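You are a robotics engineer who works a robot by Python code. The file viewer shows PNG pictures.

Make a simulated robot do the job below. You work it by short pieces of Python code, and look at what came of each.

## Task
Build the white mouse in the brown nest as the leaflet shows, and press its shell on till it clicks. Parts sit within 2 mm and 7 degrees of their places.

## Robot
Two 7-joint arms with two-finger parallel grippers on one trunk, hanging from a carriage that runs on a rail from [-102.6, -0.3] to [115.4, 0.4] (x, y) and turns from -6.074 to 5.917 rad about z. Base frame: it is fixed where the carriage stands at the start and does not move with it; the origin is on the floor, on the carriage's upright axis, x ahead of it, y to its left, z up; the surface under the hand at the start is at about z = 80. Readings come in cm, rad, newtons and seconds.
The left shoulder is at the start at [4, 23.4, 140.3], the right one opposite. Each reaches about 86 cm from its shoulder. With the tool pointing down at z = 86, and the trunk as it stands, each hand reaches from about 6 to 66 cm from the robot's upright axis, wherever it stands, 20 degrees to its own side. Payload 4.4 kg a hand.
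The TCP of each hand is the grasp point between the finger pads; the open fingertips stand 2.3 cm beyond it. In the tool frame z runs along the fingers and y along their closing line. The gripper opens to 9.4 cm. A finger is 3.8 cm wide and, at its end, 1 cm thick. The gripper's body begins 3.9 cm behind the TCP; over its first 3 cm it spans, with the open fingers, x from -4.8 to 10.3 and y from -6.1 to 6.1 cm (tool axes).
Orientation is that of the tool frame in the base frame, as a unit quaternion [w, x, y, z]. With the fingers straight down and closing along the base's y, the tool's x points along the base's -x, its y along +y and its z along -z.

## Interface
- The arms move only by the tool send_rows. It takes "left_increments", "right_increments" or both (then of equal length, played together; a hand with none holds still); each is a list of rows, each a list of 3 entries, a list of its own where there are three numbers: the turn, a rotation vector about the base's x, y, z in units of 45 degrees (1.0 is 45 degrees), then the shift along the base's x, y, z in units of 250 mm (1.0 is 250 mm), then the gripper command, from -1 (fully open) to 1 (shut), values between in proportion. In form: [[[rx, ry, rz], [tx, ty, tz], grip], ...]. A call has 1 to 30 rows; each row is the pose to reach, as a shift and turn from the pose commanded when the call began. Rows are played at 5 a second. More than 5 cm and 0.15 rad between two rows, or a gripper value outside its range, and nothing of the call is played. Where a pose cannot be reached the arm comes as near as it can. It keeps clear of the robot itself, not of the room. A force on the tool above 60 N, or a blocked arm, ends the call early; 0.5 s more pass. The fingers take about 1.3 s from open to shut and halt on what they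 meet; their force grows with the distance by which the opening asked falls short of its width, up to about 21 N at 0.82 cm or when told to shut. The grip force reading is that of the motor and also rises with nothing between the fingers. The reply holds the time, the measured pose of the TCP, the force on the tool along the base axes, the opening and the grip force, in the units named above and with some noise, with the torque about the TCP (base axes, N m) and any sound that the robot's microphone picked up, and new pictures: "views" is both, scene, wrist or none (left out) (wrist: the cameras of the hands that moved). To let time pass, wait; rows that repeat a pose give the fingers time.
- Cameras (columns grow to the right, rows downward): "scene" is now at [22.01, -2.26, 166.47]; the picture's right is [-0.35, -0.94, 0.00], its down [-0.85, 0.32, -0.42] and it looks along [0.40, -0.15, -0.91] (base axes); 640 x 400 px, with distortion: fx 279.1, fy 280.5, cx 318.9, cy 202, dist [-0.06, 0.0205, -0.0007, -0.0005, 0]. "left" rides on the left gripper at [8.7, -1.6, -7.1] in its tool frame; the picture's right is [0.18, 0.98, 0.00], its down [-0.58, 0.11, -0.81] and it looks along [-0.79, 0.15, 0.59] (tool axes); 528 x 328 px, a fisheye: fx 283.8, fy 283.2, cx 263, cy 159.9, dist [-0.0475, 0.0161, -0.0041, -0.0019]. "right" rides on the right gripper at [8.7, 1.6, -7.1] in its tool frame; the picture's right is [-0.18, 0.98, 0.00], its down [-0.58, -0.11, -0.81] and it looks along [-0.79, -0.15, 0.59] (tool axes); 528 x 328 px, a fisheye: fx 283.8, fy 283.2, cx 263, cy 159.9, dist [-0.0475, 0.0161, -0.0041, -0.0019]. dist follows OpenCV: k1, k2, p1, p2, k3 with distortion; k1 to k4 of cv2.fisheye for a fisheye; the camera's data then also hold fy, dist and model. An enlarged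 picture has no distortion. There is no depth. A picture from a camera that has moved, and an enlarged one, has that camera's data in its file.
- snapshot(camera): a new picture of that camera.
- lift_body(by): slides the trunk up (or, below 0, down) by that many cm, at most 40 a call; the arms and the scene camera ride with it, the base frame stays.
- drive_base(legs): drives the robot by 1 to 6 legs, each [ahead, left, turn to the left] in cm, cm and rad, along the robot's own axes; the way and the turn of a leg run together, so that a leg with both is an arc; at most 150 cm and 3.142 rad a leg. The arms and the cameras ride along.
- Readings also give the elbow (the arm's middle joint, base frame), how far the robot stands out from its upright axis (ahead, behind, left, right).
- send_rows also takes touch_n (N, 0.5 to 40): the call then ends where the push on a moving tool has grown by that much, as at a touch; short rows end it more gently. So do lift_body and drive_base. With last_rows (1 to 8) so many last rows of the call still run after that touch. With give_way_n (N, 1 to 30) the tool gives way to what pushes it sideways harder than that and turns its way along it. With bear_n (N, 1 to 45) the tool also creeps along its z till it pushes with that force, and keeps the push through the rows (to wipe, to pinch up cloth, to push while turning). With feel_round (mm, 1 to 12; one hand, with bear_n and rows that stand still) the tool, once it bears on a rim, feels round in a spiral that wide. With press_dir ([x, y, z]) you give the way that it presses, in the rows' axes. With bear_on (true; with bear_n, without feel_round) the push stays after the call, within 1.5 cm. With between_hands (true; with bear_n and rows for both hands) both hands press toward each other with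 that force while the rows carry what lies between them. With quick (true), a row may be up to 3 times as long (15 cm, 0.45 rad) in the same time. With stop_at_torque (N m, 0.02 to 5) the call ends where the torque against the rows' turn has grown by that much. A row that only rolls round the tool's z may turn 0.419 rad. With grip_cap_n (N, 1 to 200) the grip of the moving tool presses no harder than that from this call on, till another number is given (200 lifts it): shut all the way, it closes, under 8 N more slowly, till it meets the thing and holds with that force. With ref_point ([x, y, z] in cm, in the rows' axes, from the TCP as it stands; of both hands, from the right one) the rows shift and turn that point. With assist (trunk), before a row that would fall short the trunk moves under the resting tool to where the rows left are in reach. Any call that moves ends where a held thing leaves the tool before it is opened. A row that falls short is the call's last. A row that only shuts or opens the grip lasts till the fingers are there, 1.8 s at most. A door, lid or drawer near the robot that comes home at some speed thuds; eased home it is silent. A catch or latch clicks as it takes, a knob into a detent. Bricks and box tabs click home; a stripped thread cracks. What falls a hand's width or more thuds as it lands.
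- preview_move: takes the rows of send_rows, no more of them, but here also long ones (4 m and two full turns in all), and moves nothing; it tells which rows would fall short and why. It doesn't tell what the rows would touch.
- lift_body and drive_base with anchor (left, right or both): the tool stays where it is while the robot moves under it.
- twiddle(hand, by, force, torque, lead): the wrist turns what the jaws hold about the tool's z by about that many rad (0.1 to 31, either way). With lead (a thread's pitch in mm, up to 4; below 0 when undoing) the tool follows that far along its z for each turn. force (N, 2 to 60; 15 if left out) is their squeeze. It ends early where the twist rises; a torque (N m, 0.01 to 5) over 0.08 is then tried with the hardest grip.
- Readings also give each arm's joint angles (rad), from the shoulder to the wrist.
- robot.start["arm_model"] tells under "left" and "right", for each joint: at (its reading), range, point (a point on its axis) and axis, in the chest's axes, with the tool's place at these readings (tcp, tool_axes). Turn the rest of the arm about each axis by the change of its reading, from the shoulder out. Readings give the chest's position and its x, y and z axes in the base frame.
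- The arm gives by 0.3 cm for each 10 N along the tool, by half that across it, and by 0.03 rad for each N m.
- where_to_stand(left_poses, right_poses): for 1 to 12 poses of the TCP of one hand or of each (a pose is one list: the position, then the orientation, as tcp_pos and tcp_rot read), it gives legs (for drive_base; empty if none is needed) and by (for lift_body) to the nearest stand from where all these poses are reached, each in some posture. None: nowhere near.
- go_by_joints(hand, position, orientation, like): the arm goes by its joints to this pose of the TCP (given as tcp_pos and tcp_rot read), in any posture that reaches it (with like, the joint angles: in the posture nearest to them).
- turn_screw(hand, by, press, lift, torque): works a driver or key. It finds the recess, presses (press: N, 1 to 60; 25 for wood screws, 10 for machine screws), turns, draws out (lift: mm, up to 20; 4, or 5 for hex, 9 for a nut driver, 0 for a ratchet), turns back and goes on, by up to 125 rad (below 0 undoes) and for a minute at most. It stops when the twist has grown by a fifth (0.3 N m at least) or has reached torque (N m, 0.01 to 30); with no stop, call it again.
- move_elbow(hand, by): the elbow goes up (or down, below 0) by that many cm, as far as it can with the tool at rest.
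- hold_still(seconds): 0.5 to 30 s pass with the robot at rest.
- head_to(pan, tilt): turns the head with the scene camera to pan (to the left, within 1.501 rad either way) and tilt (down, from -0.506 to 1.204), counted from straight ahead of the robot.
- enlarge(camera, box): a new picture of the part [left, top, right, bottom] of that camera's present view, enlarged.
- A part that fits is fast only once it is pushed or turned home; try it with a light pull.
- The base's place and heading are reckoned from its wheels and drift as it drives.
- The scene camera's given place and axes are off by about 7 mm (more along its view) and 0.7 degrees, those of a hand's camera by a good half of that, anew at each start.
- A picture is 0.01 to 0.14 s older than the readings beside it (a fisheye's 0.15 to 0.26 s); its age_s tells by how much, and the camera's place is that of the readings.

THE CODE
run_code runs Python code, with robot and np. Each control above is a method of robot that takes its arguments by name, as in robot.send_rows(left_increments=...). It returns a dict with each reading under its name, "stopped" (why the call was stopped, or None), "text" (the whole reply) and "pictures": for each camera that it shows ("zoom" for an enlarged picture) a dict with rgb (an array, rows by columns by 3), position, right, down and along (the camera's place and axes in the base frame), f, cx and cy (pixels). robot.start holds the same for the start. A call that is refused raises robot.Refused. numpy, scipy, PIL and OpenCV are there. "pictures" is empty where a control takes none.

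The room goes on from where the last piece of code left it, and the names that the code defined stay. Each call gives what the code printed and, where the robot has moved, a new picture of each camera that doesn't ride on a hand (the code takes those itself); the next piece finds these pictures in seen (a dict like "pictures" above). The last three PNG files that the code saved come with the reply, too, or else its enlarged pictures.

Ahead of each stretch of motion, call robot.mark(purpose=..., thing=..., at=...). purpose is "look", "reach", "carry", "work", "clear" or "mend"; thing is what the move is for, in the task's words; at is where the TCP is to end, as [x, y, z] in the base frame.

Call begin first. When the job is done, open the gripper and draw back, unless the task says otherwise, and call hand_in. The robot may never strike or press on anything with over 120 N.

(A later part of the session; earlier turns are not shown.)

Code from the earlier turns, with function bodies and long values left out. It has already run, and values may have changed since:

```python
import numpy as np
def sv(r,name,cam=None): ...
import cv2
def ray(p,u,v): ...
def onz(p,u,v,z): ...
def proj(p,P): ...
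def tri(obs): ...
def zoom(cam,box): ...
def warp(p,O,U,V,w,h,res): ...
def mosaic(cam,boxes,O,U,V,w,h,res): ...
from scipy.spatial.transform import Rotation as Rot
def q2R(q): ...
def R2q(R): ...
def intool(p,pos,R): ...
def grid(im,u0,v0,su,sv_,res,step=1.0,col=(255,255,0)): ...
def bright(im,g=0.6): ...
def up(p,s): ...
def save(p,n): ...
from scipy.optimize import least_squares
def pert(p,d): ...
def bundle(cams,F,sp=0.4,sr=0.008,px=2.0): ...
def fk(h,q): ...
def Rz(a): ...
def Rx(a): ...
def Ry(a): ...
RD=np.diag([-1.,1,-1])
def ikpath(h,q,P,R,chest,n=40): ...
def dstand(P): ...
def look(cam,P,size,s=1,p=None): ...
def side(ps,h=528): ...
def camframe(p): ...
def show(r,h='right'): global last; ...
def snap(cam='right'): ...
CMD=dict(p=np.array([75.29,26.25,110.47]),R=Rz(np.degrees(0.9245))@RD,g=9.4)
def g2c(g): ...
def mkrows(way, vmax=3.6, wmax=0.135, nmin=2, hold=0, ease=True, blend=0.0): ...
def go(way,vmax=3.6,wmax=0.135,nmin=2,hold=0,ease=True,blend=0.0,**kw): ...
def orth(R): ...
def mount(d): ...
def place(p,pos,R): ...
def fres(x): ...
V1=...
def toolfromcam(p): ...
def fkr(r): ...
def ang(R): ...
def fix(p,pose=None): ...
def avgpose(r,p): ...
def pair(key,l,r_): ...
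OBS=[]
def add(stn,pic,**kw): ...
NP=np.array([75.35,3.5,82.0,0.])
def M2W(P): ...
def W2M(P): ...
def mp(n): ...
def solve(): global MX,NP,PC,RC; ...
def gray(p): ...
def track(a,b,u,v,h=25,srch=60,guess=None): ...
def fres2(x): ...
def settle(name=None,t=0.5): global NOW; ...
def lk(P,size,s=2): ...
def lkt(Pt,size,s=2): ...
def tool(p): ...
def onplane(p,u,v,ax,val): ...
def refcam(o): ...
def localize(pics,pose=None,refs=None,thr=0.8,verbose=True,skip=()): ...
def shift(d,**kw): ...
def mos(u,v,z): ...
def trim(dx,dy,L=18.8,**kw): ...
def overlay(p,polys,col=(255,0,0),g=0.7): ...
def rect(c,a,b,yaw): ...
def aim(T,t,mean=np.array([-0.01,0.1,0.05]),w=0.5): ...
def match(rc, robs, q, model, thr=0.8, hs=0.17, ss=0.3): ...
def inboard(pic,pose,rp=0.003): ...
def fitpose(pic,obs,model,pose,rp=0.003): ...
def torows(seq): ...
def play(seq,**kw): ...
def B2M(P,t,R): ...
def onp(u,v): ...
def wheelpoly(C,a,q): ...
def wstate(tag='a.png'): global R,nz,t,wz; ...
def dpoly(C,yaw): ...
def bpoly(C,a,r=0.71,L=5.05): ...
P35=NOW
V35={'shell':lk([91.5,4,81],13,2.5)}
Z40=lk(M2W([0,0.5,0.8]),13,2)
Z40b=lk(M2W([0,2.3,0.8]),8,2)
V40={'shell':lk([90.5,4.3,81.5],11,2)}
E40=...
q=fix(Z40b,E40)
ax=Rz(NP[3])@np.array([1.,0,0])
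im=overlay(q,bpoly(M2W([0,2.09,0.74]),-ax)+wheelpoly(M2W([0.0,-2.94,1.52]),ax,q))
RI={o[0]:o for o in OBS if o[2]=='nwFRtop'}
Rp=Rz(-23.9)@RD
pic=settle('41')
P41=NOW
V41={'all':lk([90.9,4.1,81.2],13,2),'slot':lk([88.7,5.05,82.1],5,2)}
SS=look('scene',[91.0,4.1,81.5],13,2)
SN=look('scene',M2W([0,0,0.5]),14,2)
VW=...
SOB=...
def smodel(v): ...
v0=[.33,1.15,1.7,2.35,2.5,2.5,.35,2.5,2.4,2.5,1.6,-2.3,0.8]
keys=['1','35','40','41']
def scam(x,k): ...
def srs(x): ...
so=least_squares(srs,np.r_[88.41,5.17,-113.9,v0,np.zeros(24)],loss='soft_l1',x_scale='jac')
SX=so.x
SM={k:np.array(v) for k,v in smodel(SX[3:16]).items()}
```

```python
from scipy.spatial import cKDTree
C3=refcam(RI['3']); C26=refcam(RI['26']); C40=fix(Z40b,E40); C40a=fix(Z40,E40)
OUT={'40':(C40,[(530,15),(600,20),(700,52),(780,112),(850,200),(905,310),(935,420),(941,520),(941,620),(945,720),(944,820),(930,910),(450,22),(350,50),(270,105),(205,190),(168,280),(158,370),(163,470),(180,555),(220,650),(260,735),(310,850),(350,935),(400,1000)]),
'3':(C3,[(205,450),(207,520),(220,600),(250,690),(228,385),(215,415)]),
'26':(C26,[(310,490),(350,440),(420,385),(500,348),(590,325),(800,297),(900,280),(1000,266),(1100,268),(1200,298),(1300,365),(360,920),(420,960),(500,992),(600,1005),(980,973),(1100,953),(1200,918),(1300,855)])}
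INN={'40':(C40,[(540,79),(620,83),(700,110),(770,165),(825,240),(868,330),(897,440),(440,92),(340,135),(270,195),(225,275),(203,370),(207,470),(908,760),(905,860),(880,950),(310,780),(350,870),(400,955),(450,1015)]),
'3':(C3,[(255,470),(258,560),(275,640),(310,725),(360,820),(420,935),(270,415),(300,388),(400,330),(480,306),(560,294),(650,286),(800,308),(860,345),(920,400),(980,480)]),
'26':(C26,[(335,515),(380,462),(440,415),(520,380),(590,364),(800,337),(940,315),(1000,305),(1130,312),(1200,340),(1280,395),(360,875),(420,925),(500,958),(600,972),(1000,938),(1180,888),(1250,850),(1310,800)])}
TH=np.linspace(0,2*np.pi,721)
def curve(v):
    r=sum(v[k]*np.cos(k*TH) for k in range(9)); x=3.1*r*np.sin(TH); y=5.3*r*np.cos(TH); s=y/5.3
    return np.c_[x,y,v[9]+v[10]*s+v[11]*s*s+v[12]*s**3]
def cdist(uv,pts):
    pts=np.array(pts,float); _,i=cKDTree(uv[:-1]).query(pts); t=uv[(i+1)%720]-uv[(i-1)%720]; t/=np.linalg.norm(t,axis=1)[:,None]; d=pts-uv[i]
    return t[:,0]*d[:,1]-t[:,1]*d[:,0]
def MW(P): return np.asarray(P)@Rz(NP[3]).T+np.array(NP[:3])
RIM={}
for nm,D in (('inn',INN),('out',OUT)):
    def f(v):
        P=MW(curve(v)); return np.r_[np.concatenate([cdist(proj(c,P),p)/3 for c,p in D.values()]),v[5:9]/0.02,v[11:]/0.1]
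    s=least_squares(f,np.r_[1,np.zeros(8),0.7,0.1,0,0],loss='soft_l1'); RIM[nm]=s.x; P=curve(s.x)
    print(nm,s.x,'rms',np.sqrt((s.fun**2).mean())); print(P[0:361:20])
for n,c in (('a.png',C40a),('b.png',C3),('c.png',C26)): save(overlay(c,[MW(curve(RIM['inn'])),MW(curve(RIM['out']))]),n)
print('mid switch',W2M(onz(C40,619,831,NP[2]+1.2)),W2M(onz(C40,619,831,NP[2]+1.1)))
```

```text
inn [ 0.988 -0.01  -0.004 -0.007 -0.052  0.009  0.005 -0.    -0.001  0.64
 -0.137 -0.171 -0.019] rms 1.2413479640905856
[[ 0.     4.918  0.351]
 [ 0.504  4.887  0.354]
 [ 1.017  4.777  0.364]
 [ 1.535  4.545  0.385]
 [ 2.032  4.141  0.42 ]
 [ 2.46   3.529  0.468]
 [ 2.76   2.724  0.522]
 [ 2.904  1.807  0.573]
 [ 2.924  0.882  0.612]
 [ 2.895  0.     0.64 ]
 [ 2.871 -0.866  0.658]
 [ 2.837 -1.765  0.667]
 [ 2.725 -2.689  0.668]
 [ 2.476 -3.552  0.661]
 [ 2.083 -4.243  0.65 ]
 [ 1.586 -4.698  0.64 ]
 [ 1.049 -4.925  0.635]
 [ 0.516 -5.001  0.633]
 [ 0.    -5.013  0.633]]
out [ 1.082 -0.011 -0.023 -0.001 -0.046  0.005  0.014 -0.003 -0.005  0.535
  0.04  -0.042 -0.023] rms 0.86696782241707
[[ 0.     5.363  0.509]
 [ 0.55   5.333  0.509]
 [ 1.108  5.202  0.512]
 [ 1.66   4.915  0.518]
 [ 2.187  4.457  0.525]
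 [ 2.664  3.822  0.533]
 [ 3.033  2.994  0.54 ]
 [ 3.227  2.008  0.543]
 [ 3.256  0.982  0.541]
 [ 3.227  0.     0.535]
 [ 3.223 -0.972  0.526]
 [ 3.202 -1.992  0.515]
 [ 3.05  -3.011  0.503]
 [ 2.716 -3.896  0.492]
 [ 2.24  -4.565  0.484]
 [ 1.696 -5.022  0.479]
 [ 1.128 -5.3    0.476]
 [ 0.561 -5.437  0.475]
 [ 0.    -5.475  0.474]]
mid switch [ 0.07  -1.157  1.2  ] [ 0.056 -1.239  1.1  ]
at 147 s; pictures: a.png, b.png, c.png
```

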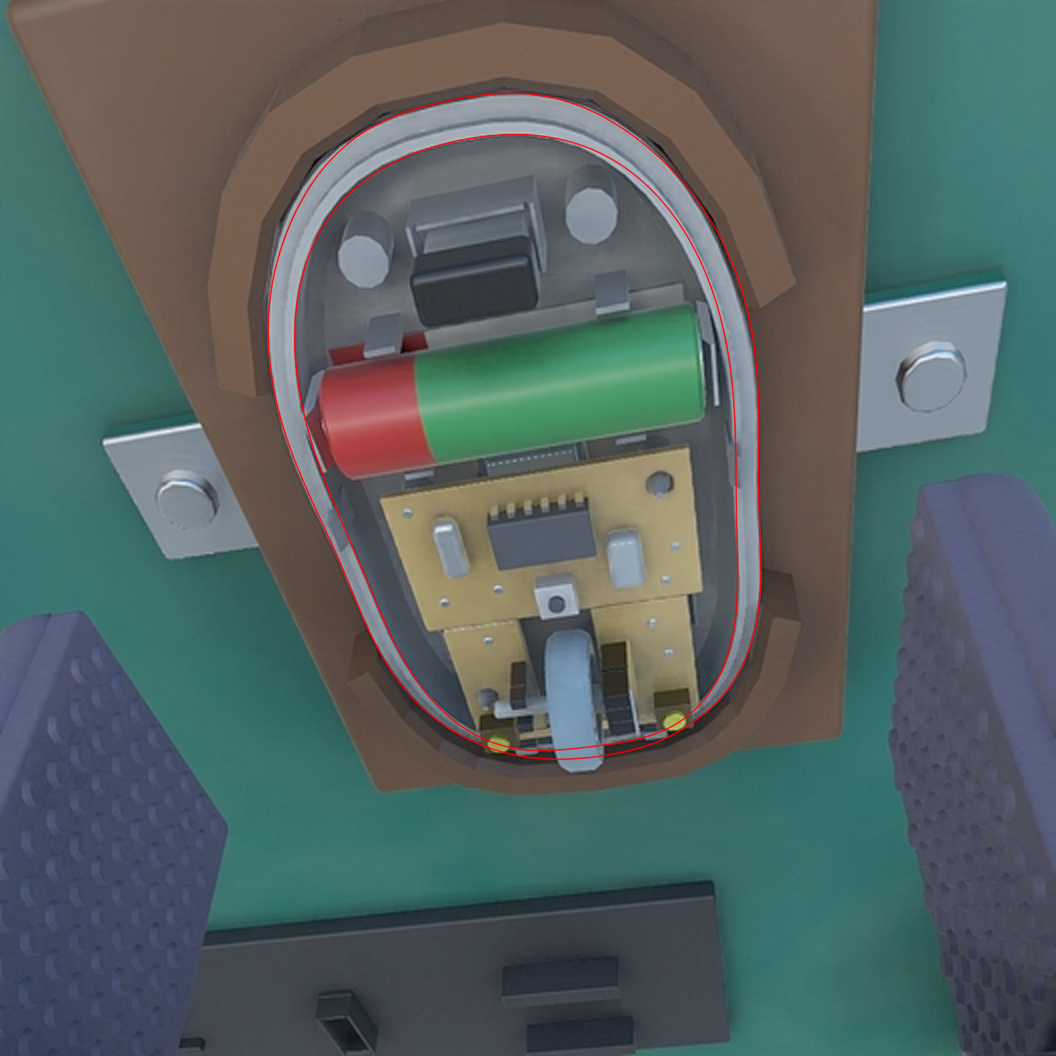

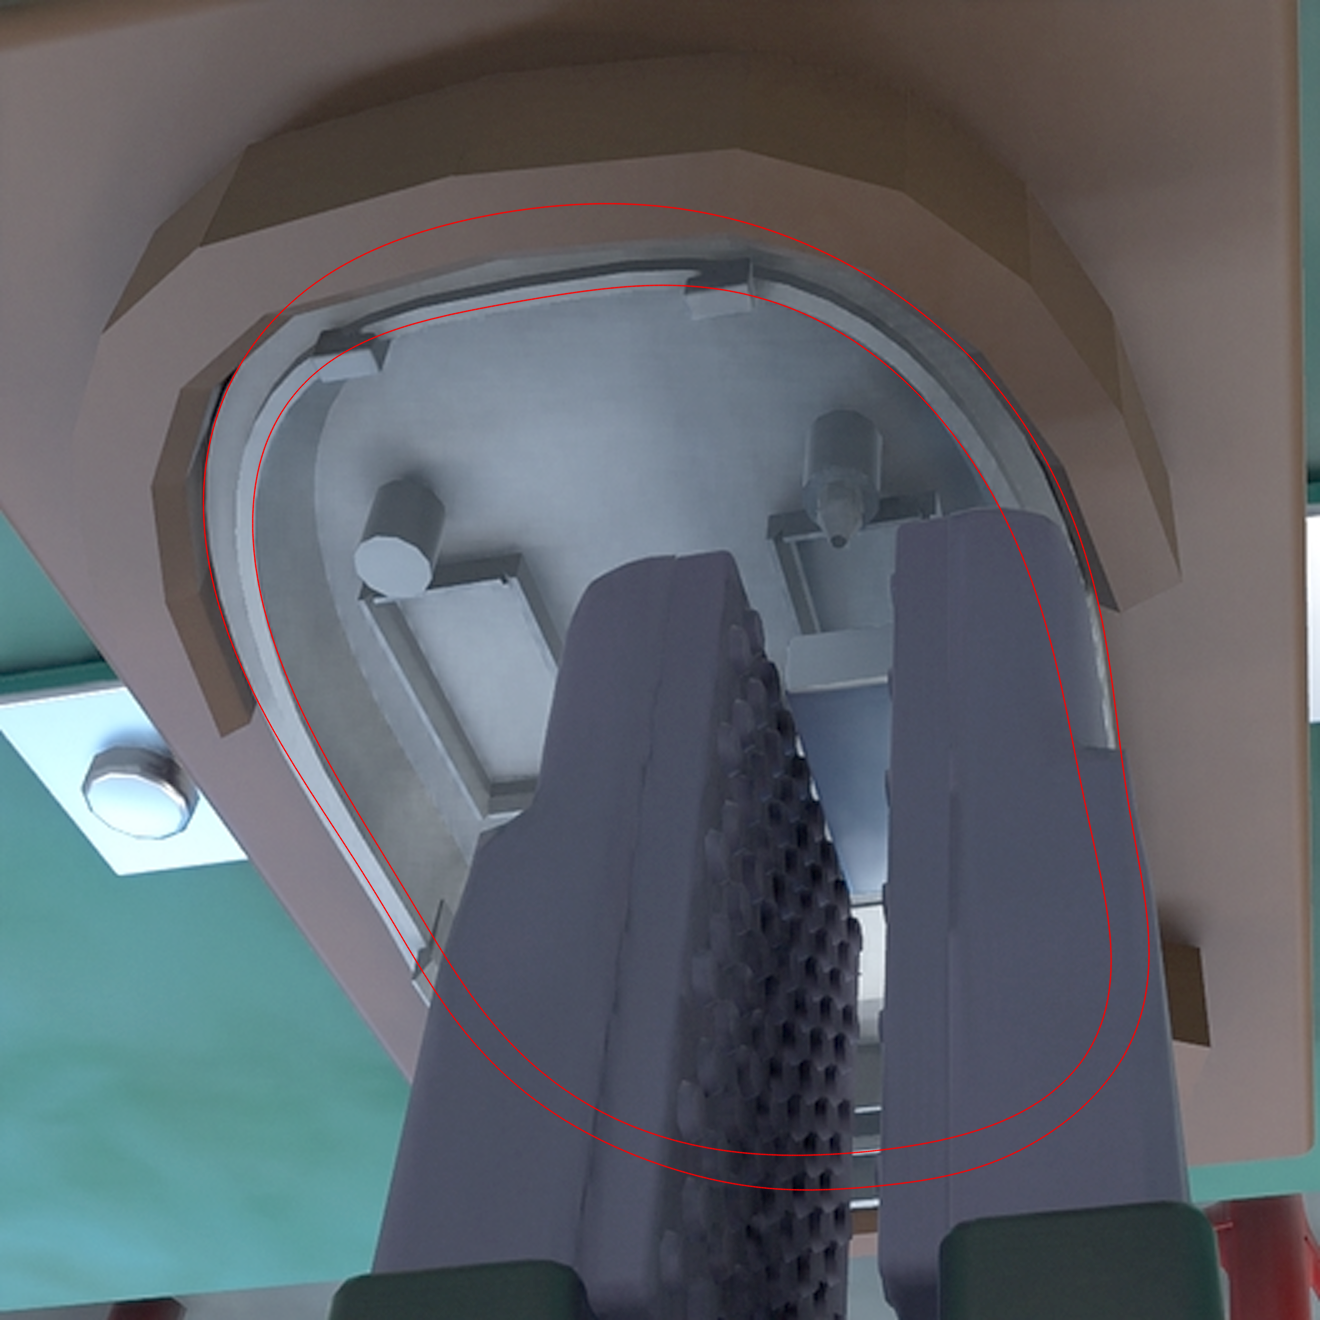

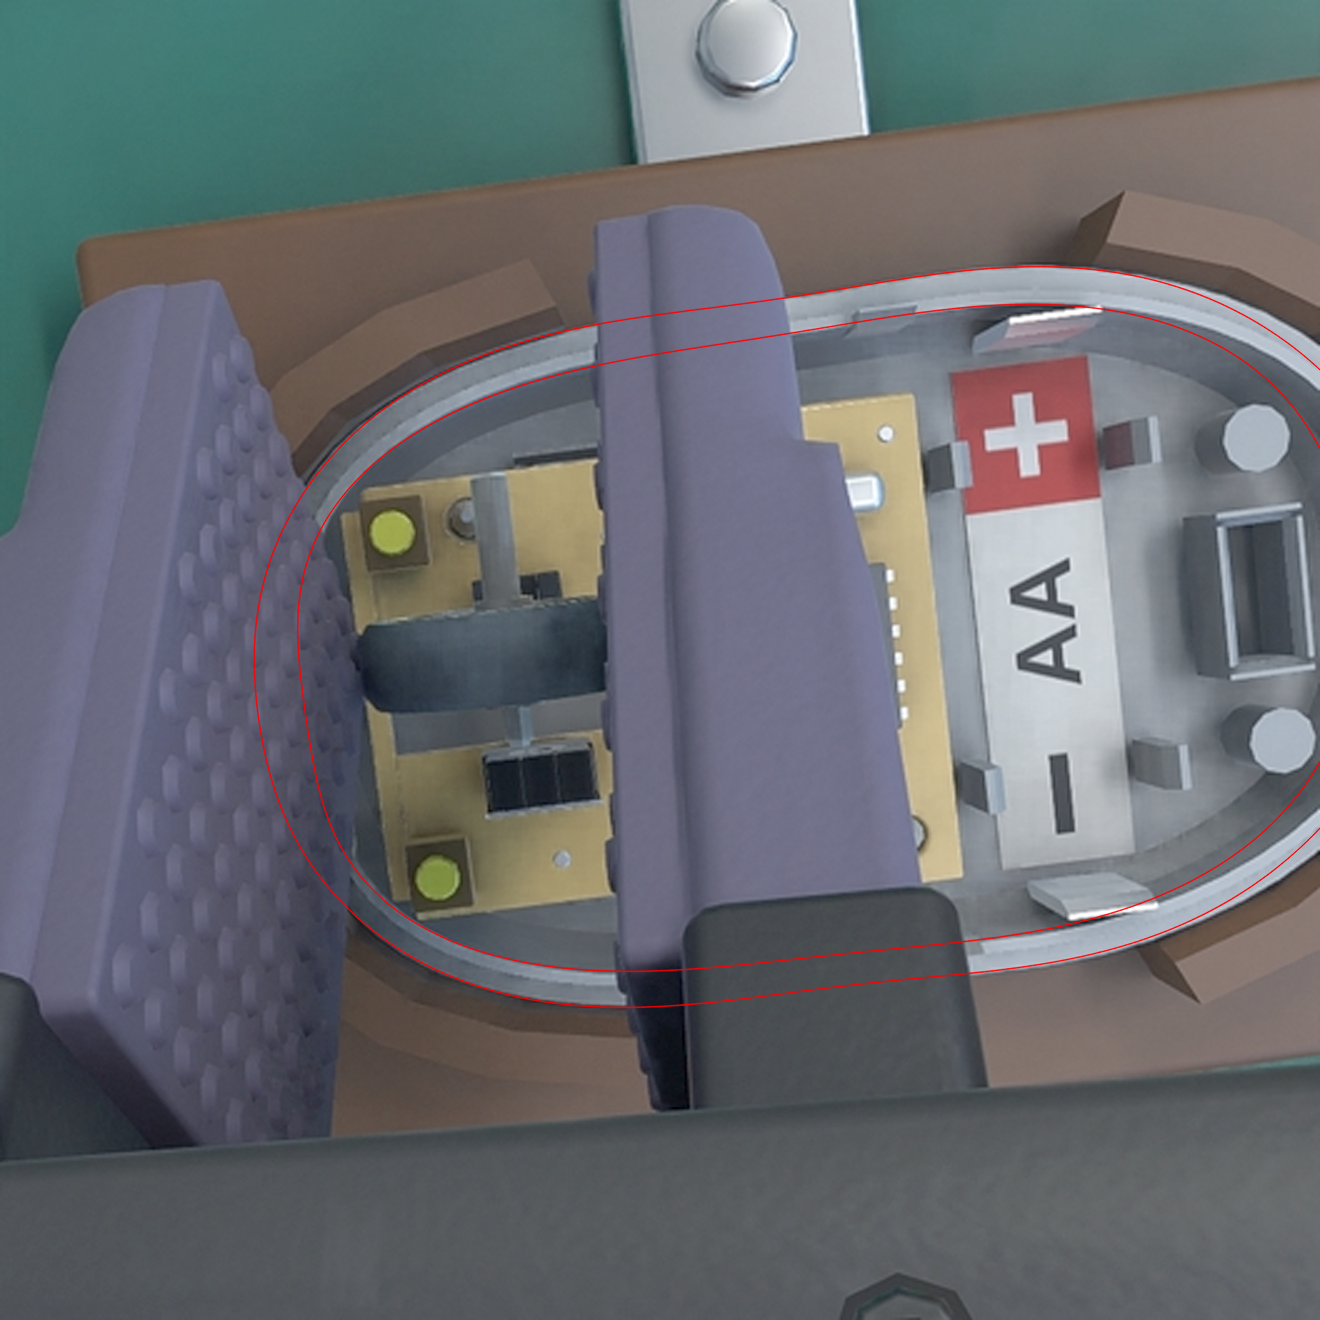

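```python
def silh(pic,seed):
    im=np.asarray(pic['rgb']).astype(float); im=cv2.GaussianBlur(im,(0,0),1.0)
    m=((im[...,0]/np.maximum(im[...,1],1))>0.70).astype('uint8')
    n,lab=cv2.connectedComponents(m); m=(lab==lab[seed[1],seed[0]]).astype('uint8')
    c=max(cv2.findContours(m,cv2.RETR_EXTERNAL,cv2.CHAIN_APPROX_NONE)[0],key=len)[:,0]
    H,W=m.shape; return c[(c[:,1]>2)&(c[:,0]>2)&(c[:,0]<W-3)&(c[:,1]<H-3)]
SIL={'1':silh(V1['shell'],(400,420)),'35':silh(V35['shell'],(750,950)),'40':silh(V40['shell'],(480,750)),'41a':silh(V41['all'],(600,300))}
def flat(v,z): return curve(np.r_[v[:9],z,0,0,0])
def S2W(P): return np.asarray(P)@Rz(SX[2]).T+[SX[0],SX[1],80.05]
# near-side points: those whose outward normal faces the camera
NEAR={}
P0=flat(RIM['out'],0)+[0,2.94,0]
for k,c in SIL.items():
    cam=scam(SX,k); W=S2W(P0); uv=proj(cam,W); d,i=cKDTree(uv[:-1]).query(c); t=W[(i+1)%720]-W[(i-1)%720]; n=np.c_[-t[:,1],t[:,0]]; n/=np.linalg.norm(n,axis=1)[:,None]
    v=cam['position']-W[i]; v/=np.linalg.norm(v,axis=1)[:,None]; s=(n*v[:,:2]).sum(1)
    NEAR[k]=c[(s>-0.12)&(d<25)][::15]; print(k,len(NEAR[k]))
def f(x):
    P=MW(flat(x,x[9])); W=S2W(flat(x,x[10])+[x[12],x[11],0])
    return np.r_[np.concatenate([cdist(proj(c,P),p)/3 for c,p in OUT.values()]),np.concatenate([cdist(proj(scam(SX,k),W),p)/3 for k,p in NEAR.items()]),x[5:9]/0.02]
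s=least_squares(f,np.r_[RIM['out'][:9],0.52,0,2.94,0],loss='soft_l1'); OX=s.x; print(OX,np.sqrt((s.fun**2).mean())); print(flat(OX,0)[0:361:15,:2].round(2).tolist())
W=S2W(flat(OX,OX[10])+[OX[12],OX[11],0])
ims=[]
for k in ('1','35','40','41a'):
    im=overlay(scam(SX,k),[W])
    for u in NEAR[k]: cv2.circle(im,tuple(int(a) for a in u),2,(0,0,255),-1)
    ims.append(im)
save(np.hstack([ims[0][200:700,100:792],ims[2][550:1050,200:800]]),'a.png'); save(ims[1][750:1250,400:1100],'b.png'); save(ims[3],'c.png')
```

```text
1 39
35 41
40 35
41a 47
[ 1.072  0.001 -0.014  0.003 -0.054  0.009  0.011 -0.002 -0.003  0.657
  0.268  2.857 -0.003] 1.1163278008301538
[[0.0, 5.41], [0.42, 5.39], [0.83, 5.32], [1.25, 5.18], [1.67, 4.94], [2.07, 4.61], [2.44, 4.17], [2.76, 3.62], [3.0, 2.97], [3.15, 2.23], [3.2, 1.47], [3.18, 0.72], [3.16, 0.0], [3.14, -0.71], [3.14, -1.44], [3.11, -2.2], [3.0, -2.96], [2.79, -3.65], [2.48, -4.24], [2.1, -4.69], [1.69, -4.99], [1.25, -5.18], [0.83, -5.27], [0.41, -5.3], [0.0, -5.3]]
at 147 s; pictures: a.png, b.png, c.png
```

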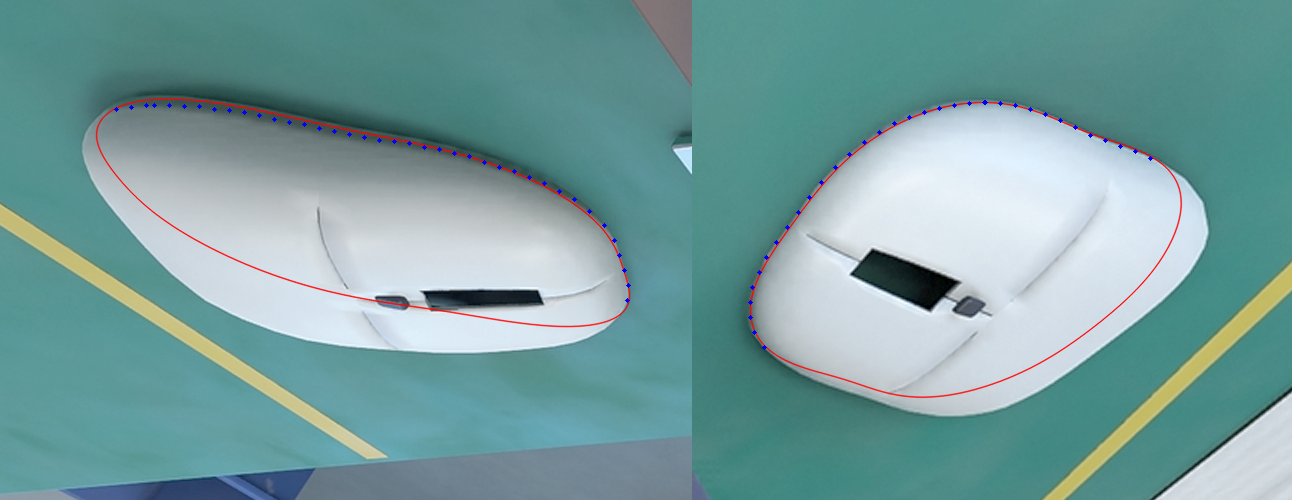

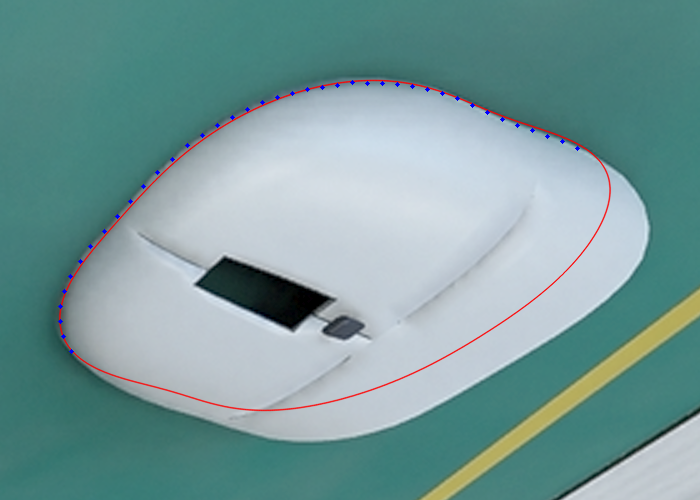

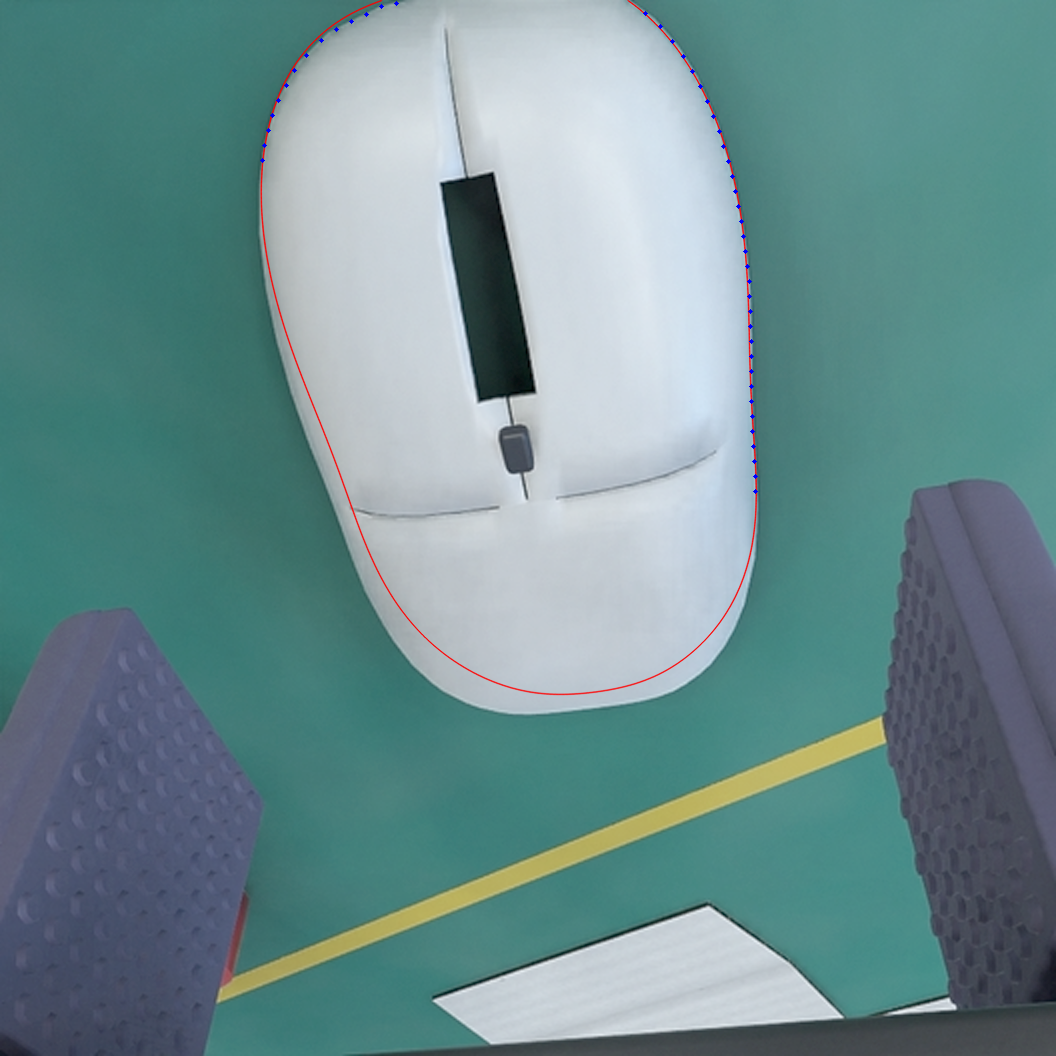

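```python
G=S2W([0,3.02,0]); G[2]=82.56
est=P41[0]+SX[34:37]
tgt=CMD['p']+(G-est); print(G,tgt)
Rp=Rz(SX[2]+90)@RD
robot.mark(purpose='reach',thing='white shell',at=list(G))
go([(tgt,Rp,7.6)],vmax=1.5)
pic=settle('42'); P42=NOW
V42={'all':lk(S2W([0,1.5,1.2]),13,2),'slot':lk(S2W([0,0.5,2.1]),5.5,2)}
save(overlay(fix(V42['all'],P42),[S2W(flat(OX,0.1)+[0,2.92,0]),S2W([SM[k] for k in('F-','F+','R+','R-')])],g=1),'a.png'); save(V42['slot'],'b.png')
```

```text
[91.088  3.929 82.56 ] [91.037  4.103 82.632]
t 148.5 stop None pos [91.07, 4.06, 82.65] rot [0.0, 0.208, 0.978, -0.003] F [0.1, -0.2, 0.1] T [0.0, -0.01, -0.02] gap 7.52 gf 0.2
   q [0.302, 0.719, -0.445, 1.002, 0.85, -1.173, 1.257] elbow [69.72, -15.98, 113.11] clear 27.7 chest [22.71, 0.05, 140.22]
    right joints allow a turn about the tool's z of : [2.793, -4.363]
   cmd [91.037  4.103 82.632] err [ 0.033 -0.043  0.018] [-0.336  0.072  0.184]
t 149.0 stop None pos [91.06, 4.04, 82.65] rot [0.0, 0.208, 0.978, -0.003] F [0.4, 0.2, 0.3] T [-0.02, 0.03, -0.01] gap 7.52 gf 0.0
   q [0.302, 0.719, -0.445, 1.002, 0.85, -1.173, 1.257] elbow [69.72, -15.98, 113.11] clear 27.7 chest [22.71, 0.05, 140.22]
    left_mean force : [-0.19, -0.12, -0.15]
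    right_mean force : [-0.06, 0.17, -0.31]
   avg [90.975  4.001 82.655] -cmd [-0.062 -0.102  0.024] [-0.277 -0.079  0.214]
at 149 s; pictures: scene, a.png, b.png
```

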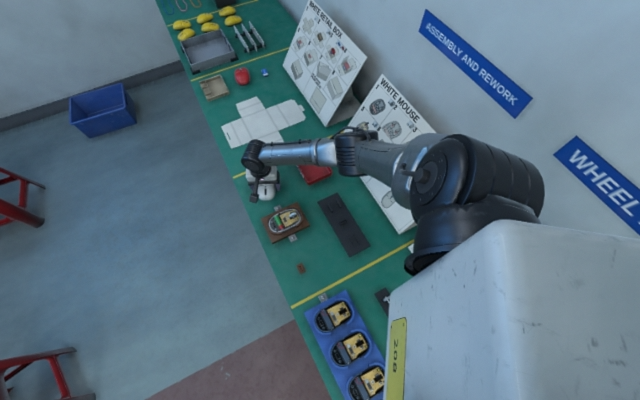

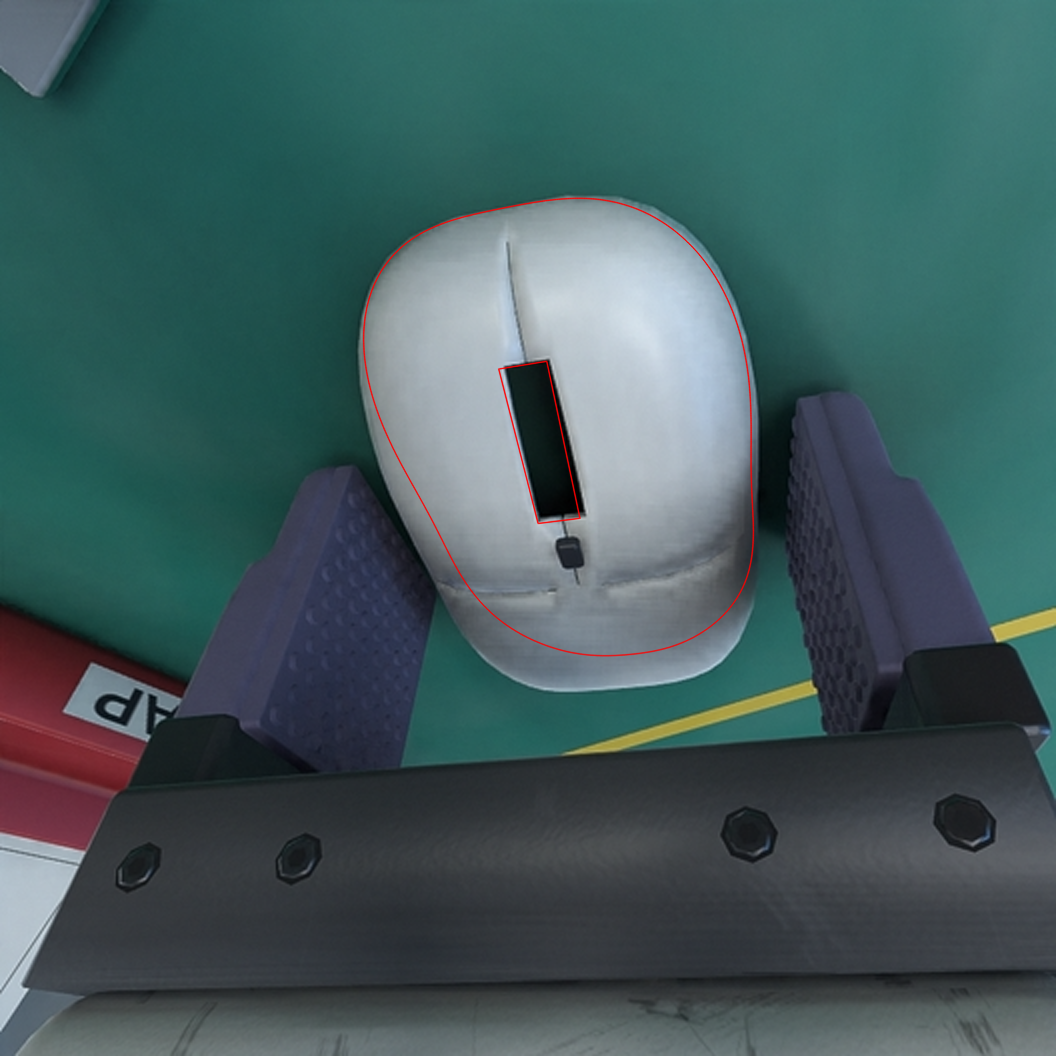

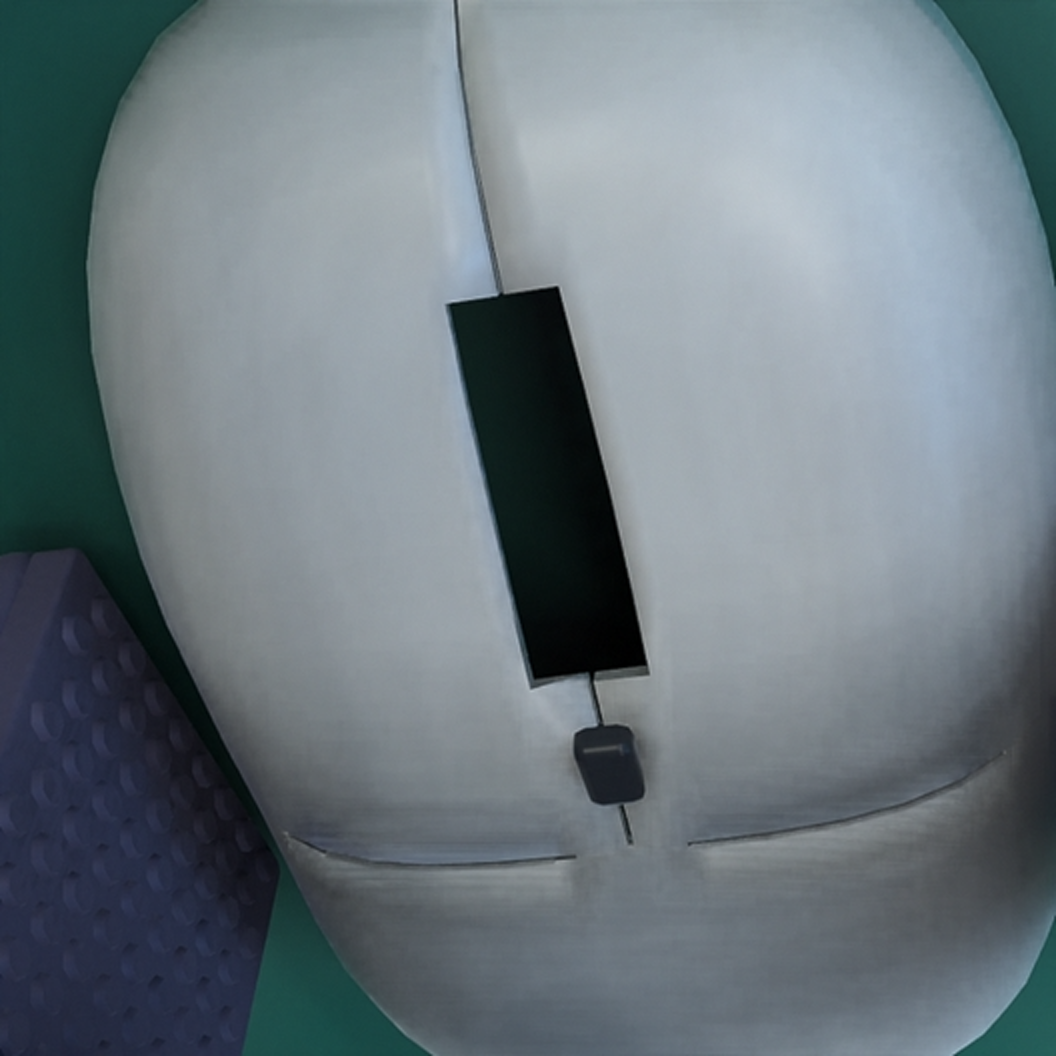

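```python
go([(None,None,0)],nmin=1,grip_cap_n=16)
pic=settle('43'); P43=NOW
V43={'all':lk(S2W([0,1.5,1.2]),13,2),'slot':lk(S2W([0,0.5,2.1]),5.5,2),'nose':lk(S2W([0,-1.3,1]),7,2)}
save(V43['all'],'a.png'); save(V43['slot'],'b.png'); save(V43['nose'],'c.png')
```

```text
t 150.3 stop None pos [90.99, 4.03, 82.72] rot [0.0, 0.208, 0.978, -0.003] F [0.4, 0.9, 0.1] T [0.0, -0.01, 0.04] gap 6.31 gf 13.5
   q [0.302, 0.719, -0.445, 1.004, 0.85, -1.173, 1.258] elbow [69.82, -16.06, 113.23] clear 27.7 chest [22.71, 0.05, 140.22]
    left_mean force : [0.04, -0.11, -0.12]
    right_mean force : [-0.16, 0.08, 0.26]
    right joints allow a turn about the tool's z of : [2.793, -4.363]
   cmd [91.037  4.103 82.632] err [-0.047 -0.073  0.088] [-0.336  0.072  0.184]
t 150.8 stop None pos [91.03, 4.02, 82.72] rot [0.0, 0.208, 0.978, -0.003] F [0.4, 0.0, 0.0] T [0.01, 0.03, 0.0] gap 6.31 gf 13.7
   q [0.302, 0.719, -0.445, 1.004, 0.85, -1.173, 1.257] elbow [69.82, -16.06, 113.23] clear 27.7 chest [22.71, 0.05, 140.22]
    left_mean force : [-0.08, 0.34, -0.06]
    right_mean force : [0.18, 0.18, -0.03]
   avg [90.954  4.021 82.688] -cmd [-0.084 -0.083  0.056] [-0.256 -0.087  0.24 ]
at 151 s; pictures: scene, a.png, b.png, c.png
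```

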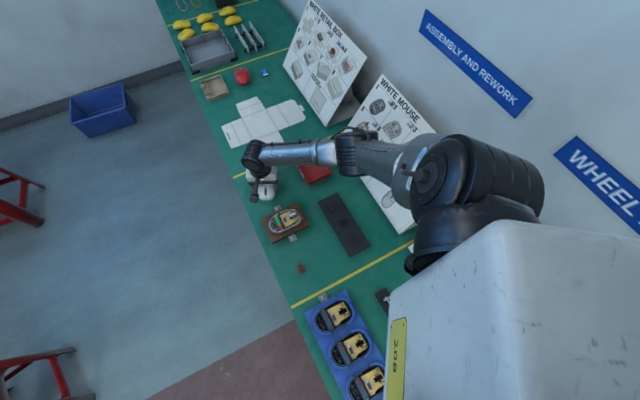

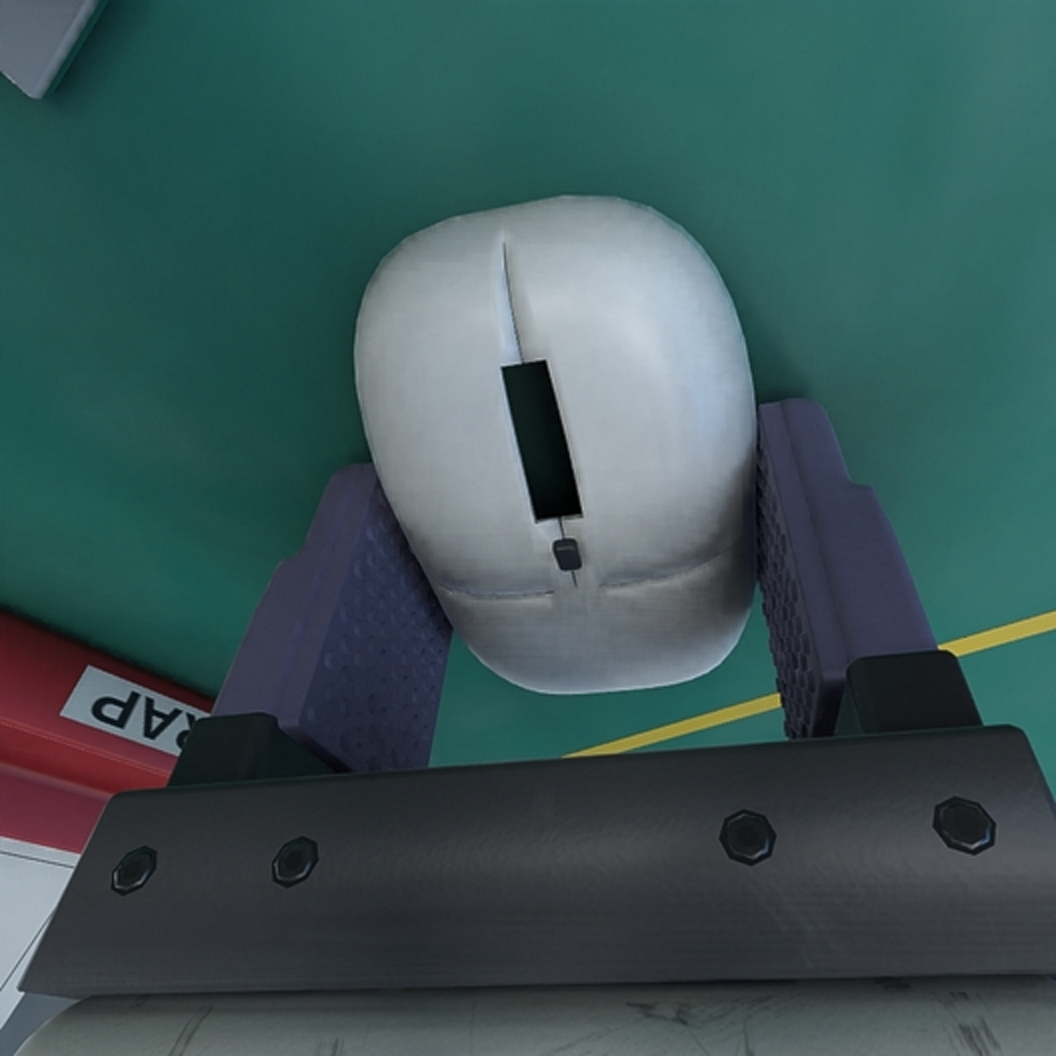

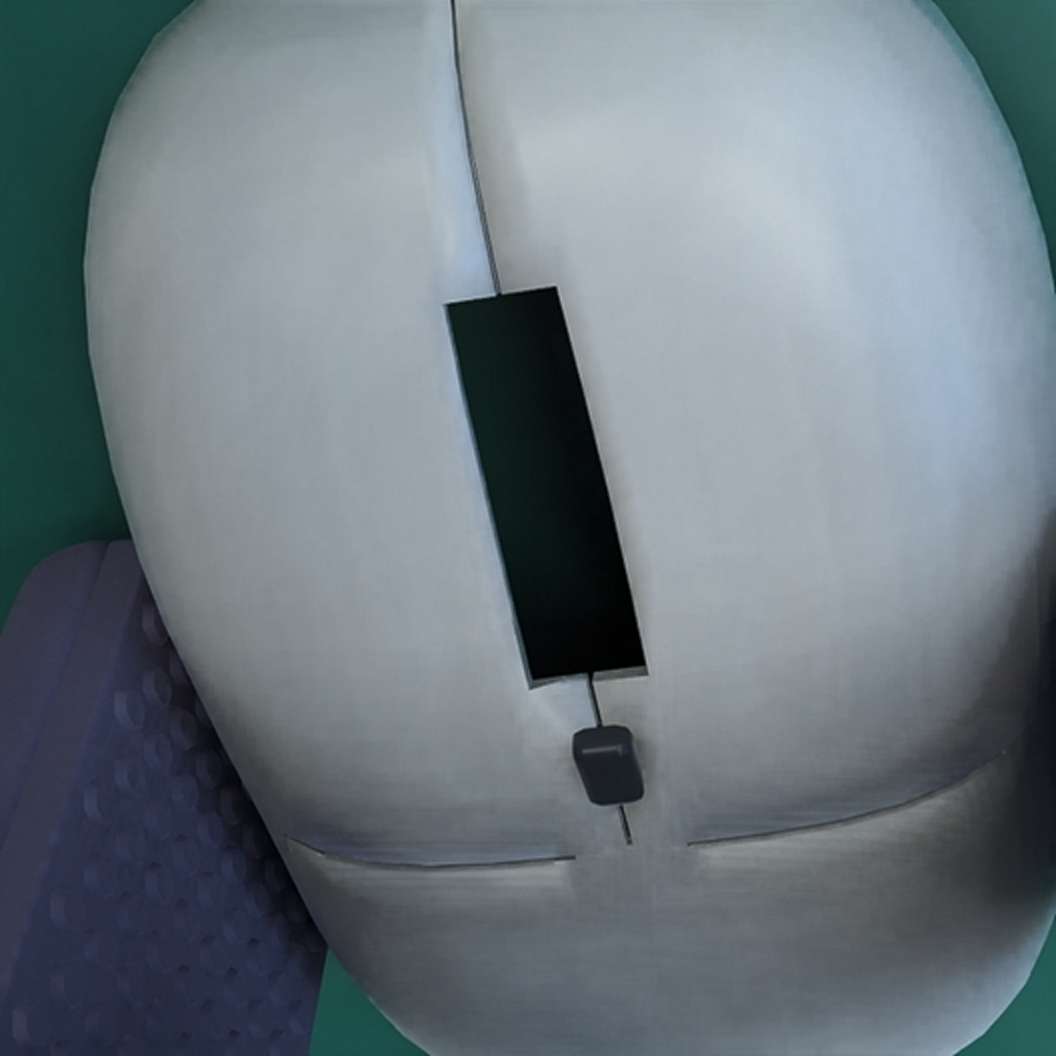

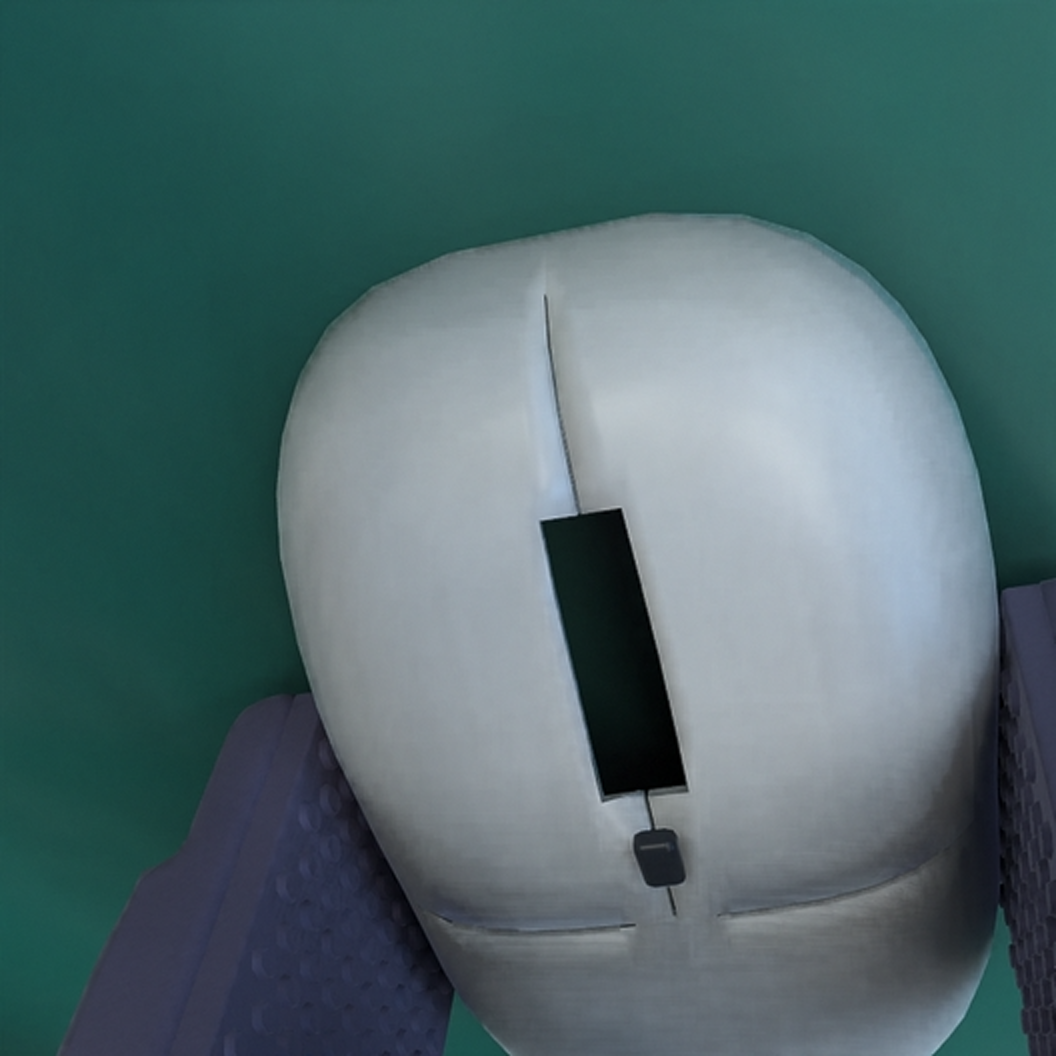

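```python
VW.update({'43':(V43['slot'],P43),'43a':(V43['nose'],P43)})
O43={'F-':(443,304),'F+':(556,286),'R-':(529,689),'R+':(648,675),'C':(629,844),'I-':(576,857),'I+':(687,845)}
SOB=[o for o in SOB if not o[0].startswith('43')]+[('43',k,*v) for k,v in O43.items()]+[('43a','N',546,295),('43','O-',284,833),('43','O+',1004,752)]
def smodel(v):
    w,l,zf,zr,yc,zc,xi,zi,xo,yo,zo,yn,zn,w2=v
    return {'F-':[w,-l,zf],'F+':[-w,-l,zf],'R-':[w2,l,zr],'R+':[-w2,l,zr],'C':[0,yc,zc],'I-':[xi,yc,zi],'I+':[-xi,yc,zi],'O-':[xo,yo,zo],'O+':[-xo,yo,zo],'N':[0,yn,zn]}
keys=['1','35','40','41','43']
def spose(x,k):
    i=keys.index(k.rstrip('a')); d=x[17+6*i:23+6*i]; ps=VW[k][1]
    return (ps[0]+d[:3],Rot.from_rotvec(d[3:]).as_matrix()@ps[1])
def scam(x,k): return fix(VW[k][0],spose(x,k))
def srs(x):
    m=smodel(x[3:17]); R=Rz(x[2]); r=[]
    for k,n,u,v in SOB:
        r+=list((proj(scam(x,k),np.array([x[0],x[1],80.05])+R@m[n])[0]-[u,v])/(1.0 if n[0] in 'FRC' else 2.0))
    for i in range(5):
        d=x[17+6*i:23+6*i]; r+=list(d[:3]/(0.04 if i in(1,2) else 0.1))+list(d[3:]/0.003)
    return np.array(r)
so=least_squares(srs,np.r_[88.41,5.17,-113.9,v0,.37,np.zeros(30)],loss='soft_l1',x_scale='jac'); SX=so.x
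print(SX[:3]); SM={k:np.array(v) for k,v in smodel(SX[3:17]).items()}; print(SM); print(SX[17:].reshape(5,6)); print(np.sqrt((so.fun[:-30]**2).mean()))
E43=spose(SX,'43')
cam=scam(SX,'43a')
front=[(450,254),(372,289),(326,330),(550,231),(650,213),(745,214),(808,234),(865,270),(905,310),(940,365),(975,450)]
for zr in (0,0.1,0.2):
    s=least_squares(lambda x:cdist(proj(cam,S2W(flat(OX,zr)+[x[0],x[1],0])),front),[0,2.9]); print(zr,s.x,np.round(s.fun,1))
SC=E43[1].T@(S2W([0,2.92,0])-E43[0]); SR=E43[1].T@Rz(SX[2]); print('shell centre in tool',SC,'\n',SR)
save(overlay(cam,[S2W(flat(OX,0)+[0,2.92,0]),S2W([SM[k] for k in('F-','F+','R+','R-')])],g=1),'a.png')
```

```text
[  88.293    5.201 -114.281]
{'F-': array([ 0.307, -1.084,  1.667]), 'F+': array([-0.307, -1.084,  1.667]), 'R-': array([0.371, 1.084, 2.358]), 'R+': array([-0.371,  1.084,  2.358]), 'C': array([0.   , 2.345, 2.615]), 'I-': array([0.378, 2.345, 2.675]), 'I+': array([-0.378,  2.345,  2.675]), 'O-': array([2.494, 2.353, 2.171]), 'O+': array([-2.494,  2.353,  2.171]), 'N': array([ 0.   , -2.179,  0.763])}
[[-0.066  0.051 -0.073 -0.     0.002  0.002]
 [-0.006  0.006  0.003  0.001 -0.001 -0.002]
 [ 0.014 -0.004  0.016  0.    -0.002 -0.001]
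 [-0.006  0.003 -0.012 -0.     0.001  0.002]
 [ 0.018 -0.074 -0.046  0.    -0.001  0.001]]
0.7974028910520837
0 [-0.013  2.975] [ 3.6 -2.  -8.5  5.3  3.3  0.2 -1.1 -2.  -2.3 -0.7 -1.6]
0.1 [-0.021  2.944] [ 3.3 -1.2 -6.6  4.7  2.5 -0.6 -1.6 -2.1 -2.   0.1 -0.1]
0.2 [-0.028  2.914] [ 3.  -0.4 -4.6  4.1  1.7 -1.4 -2.1 -2.2 -1.7  1.   1.4]
shell centre in tool [0.046 0.05  2.592] 
 [[ 0.006 -1.    -0.004]
 [-1.    -0.006 -0.003]
 [ 0.003  0.004 -1.   ]]
at 151 s; pictures: a.png
```

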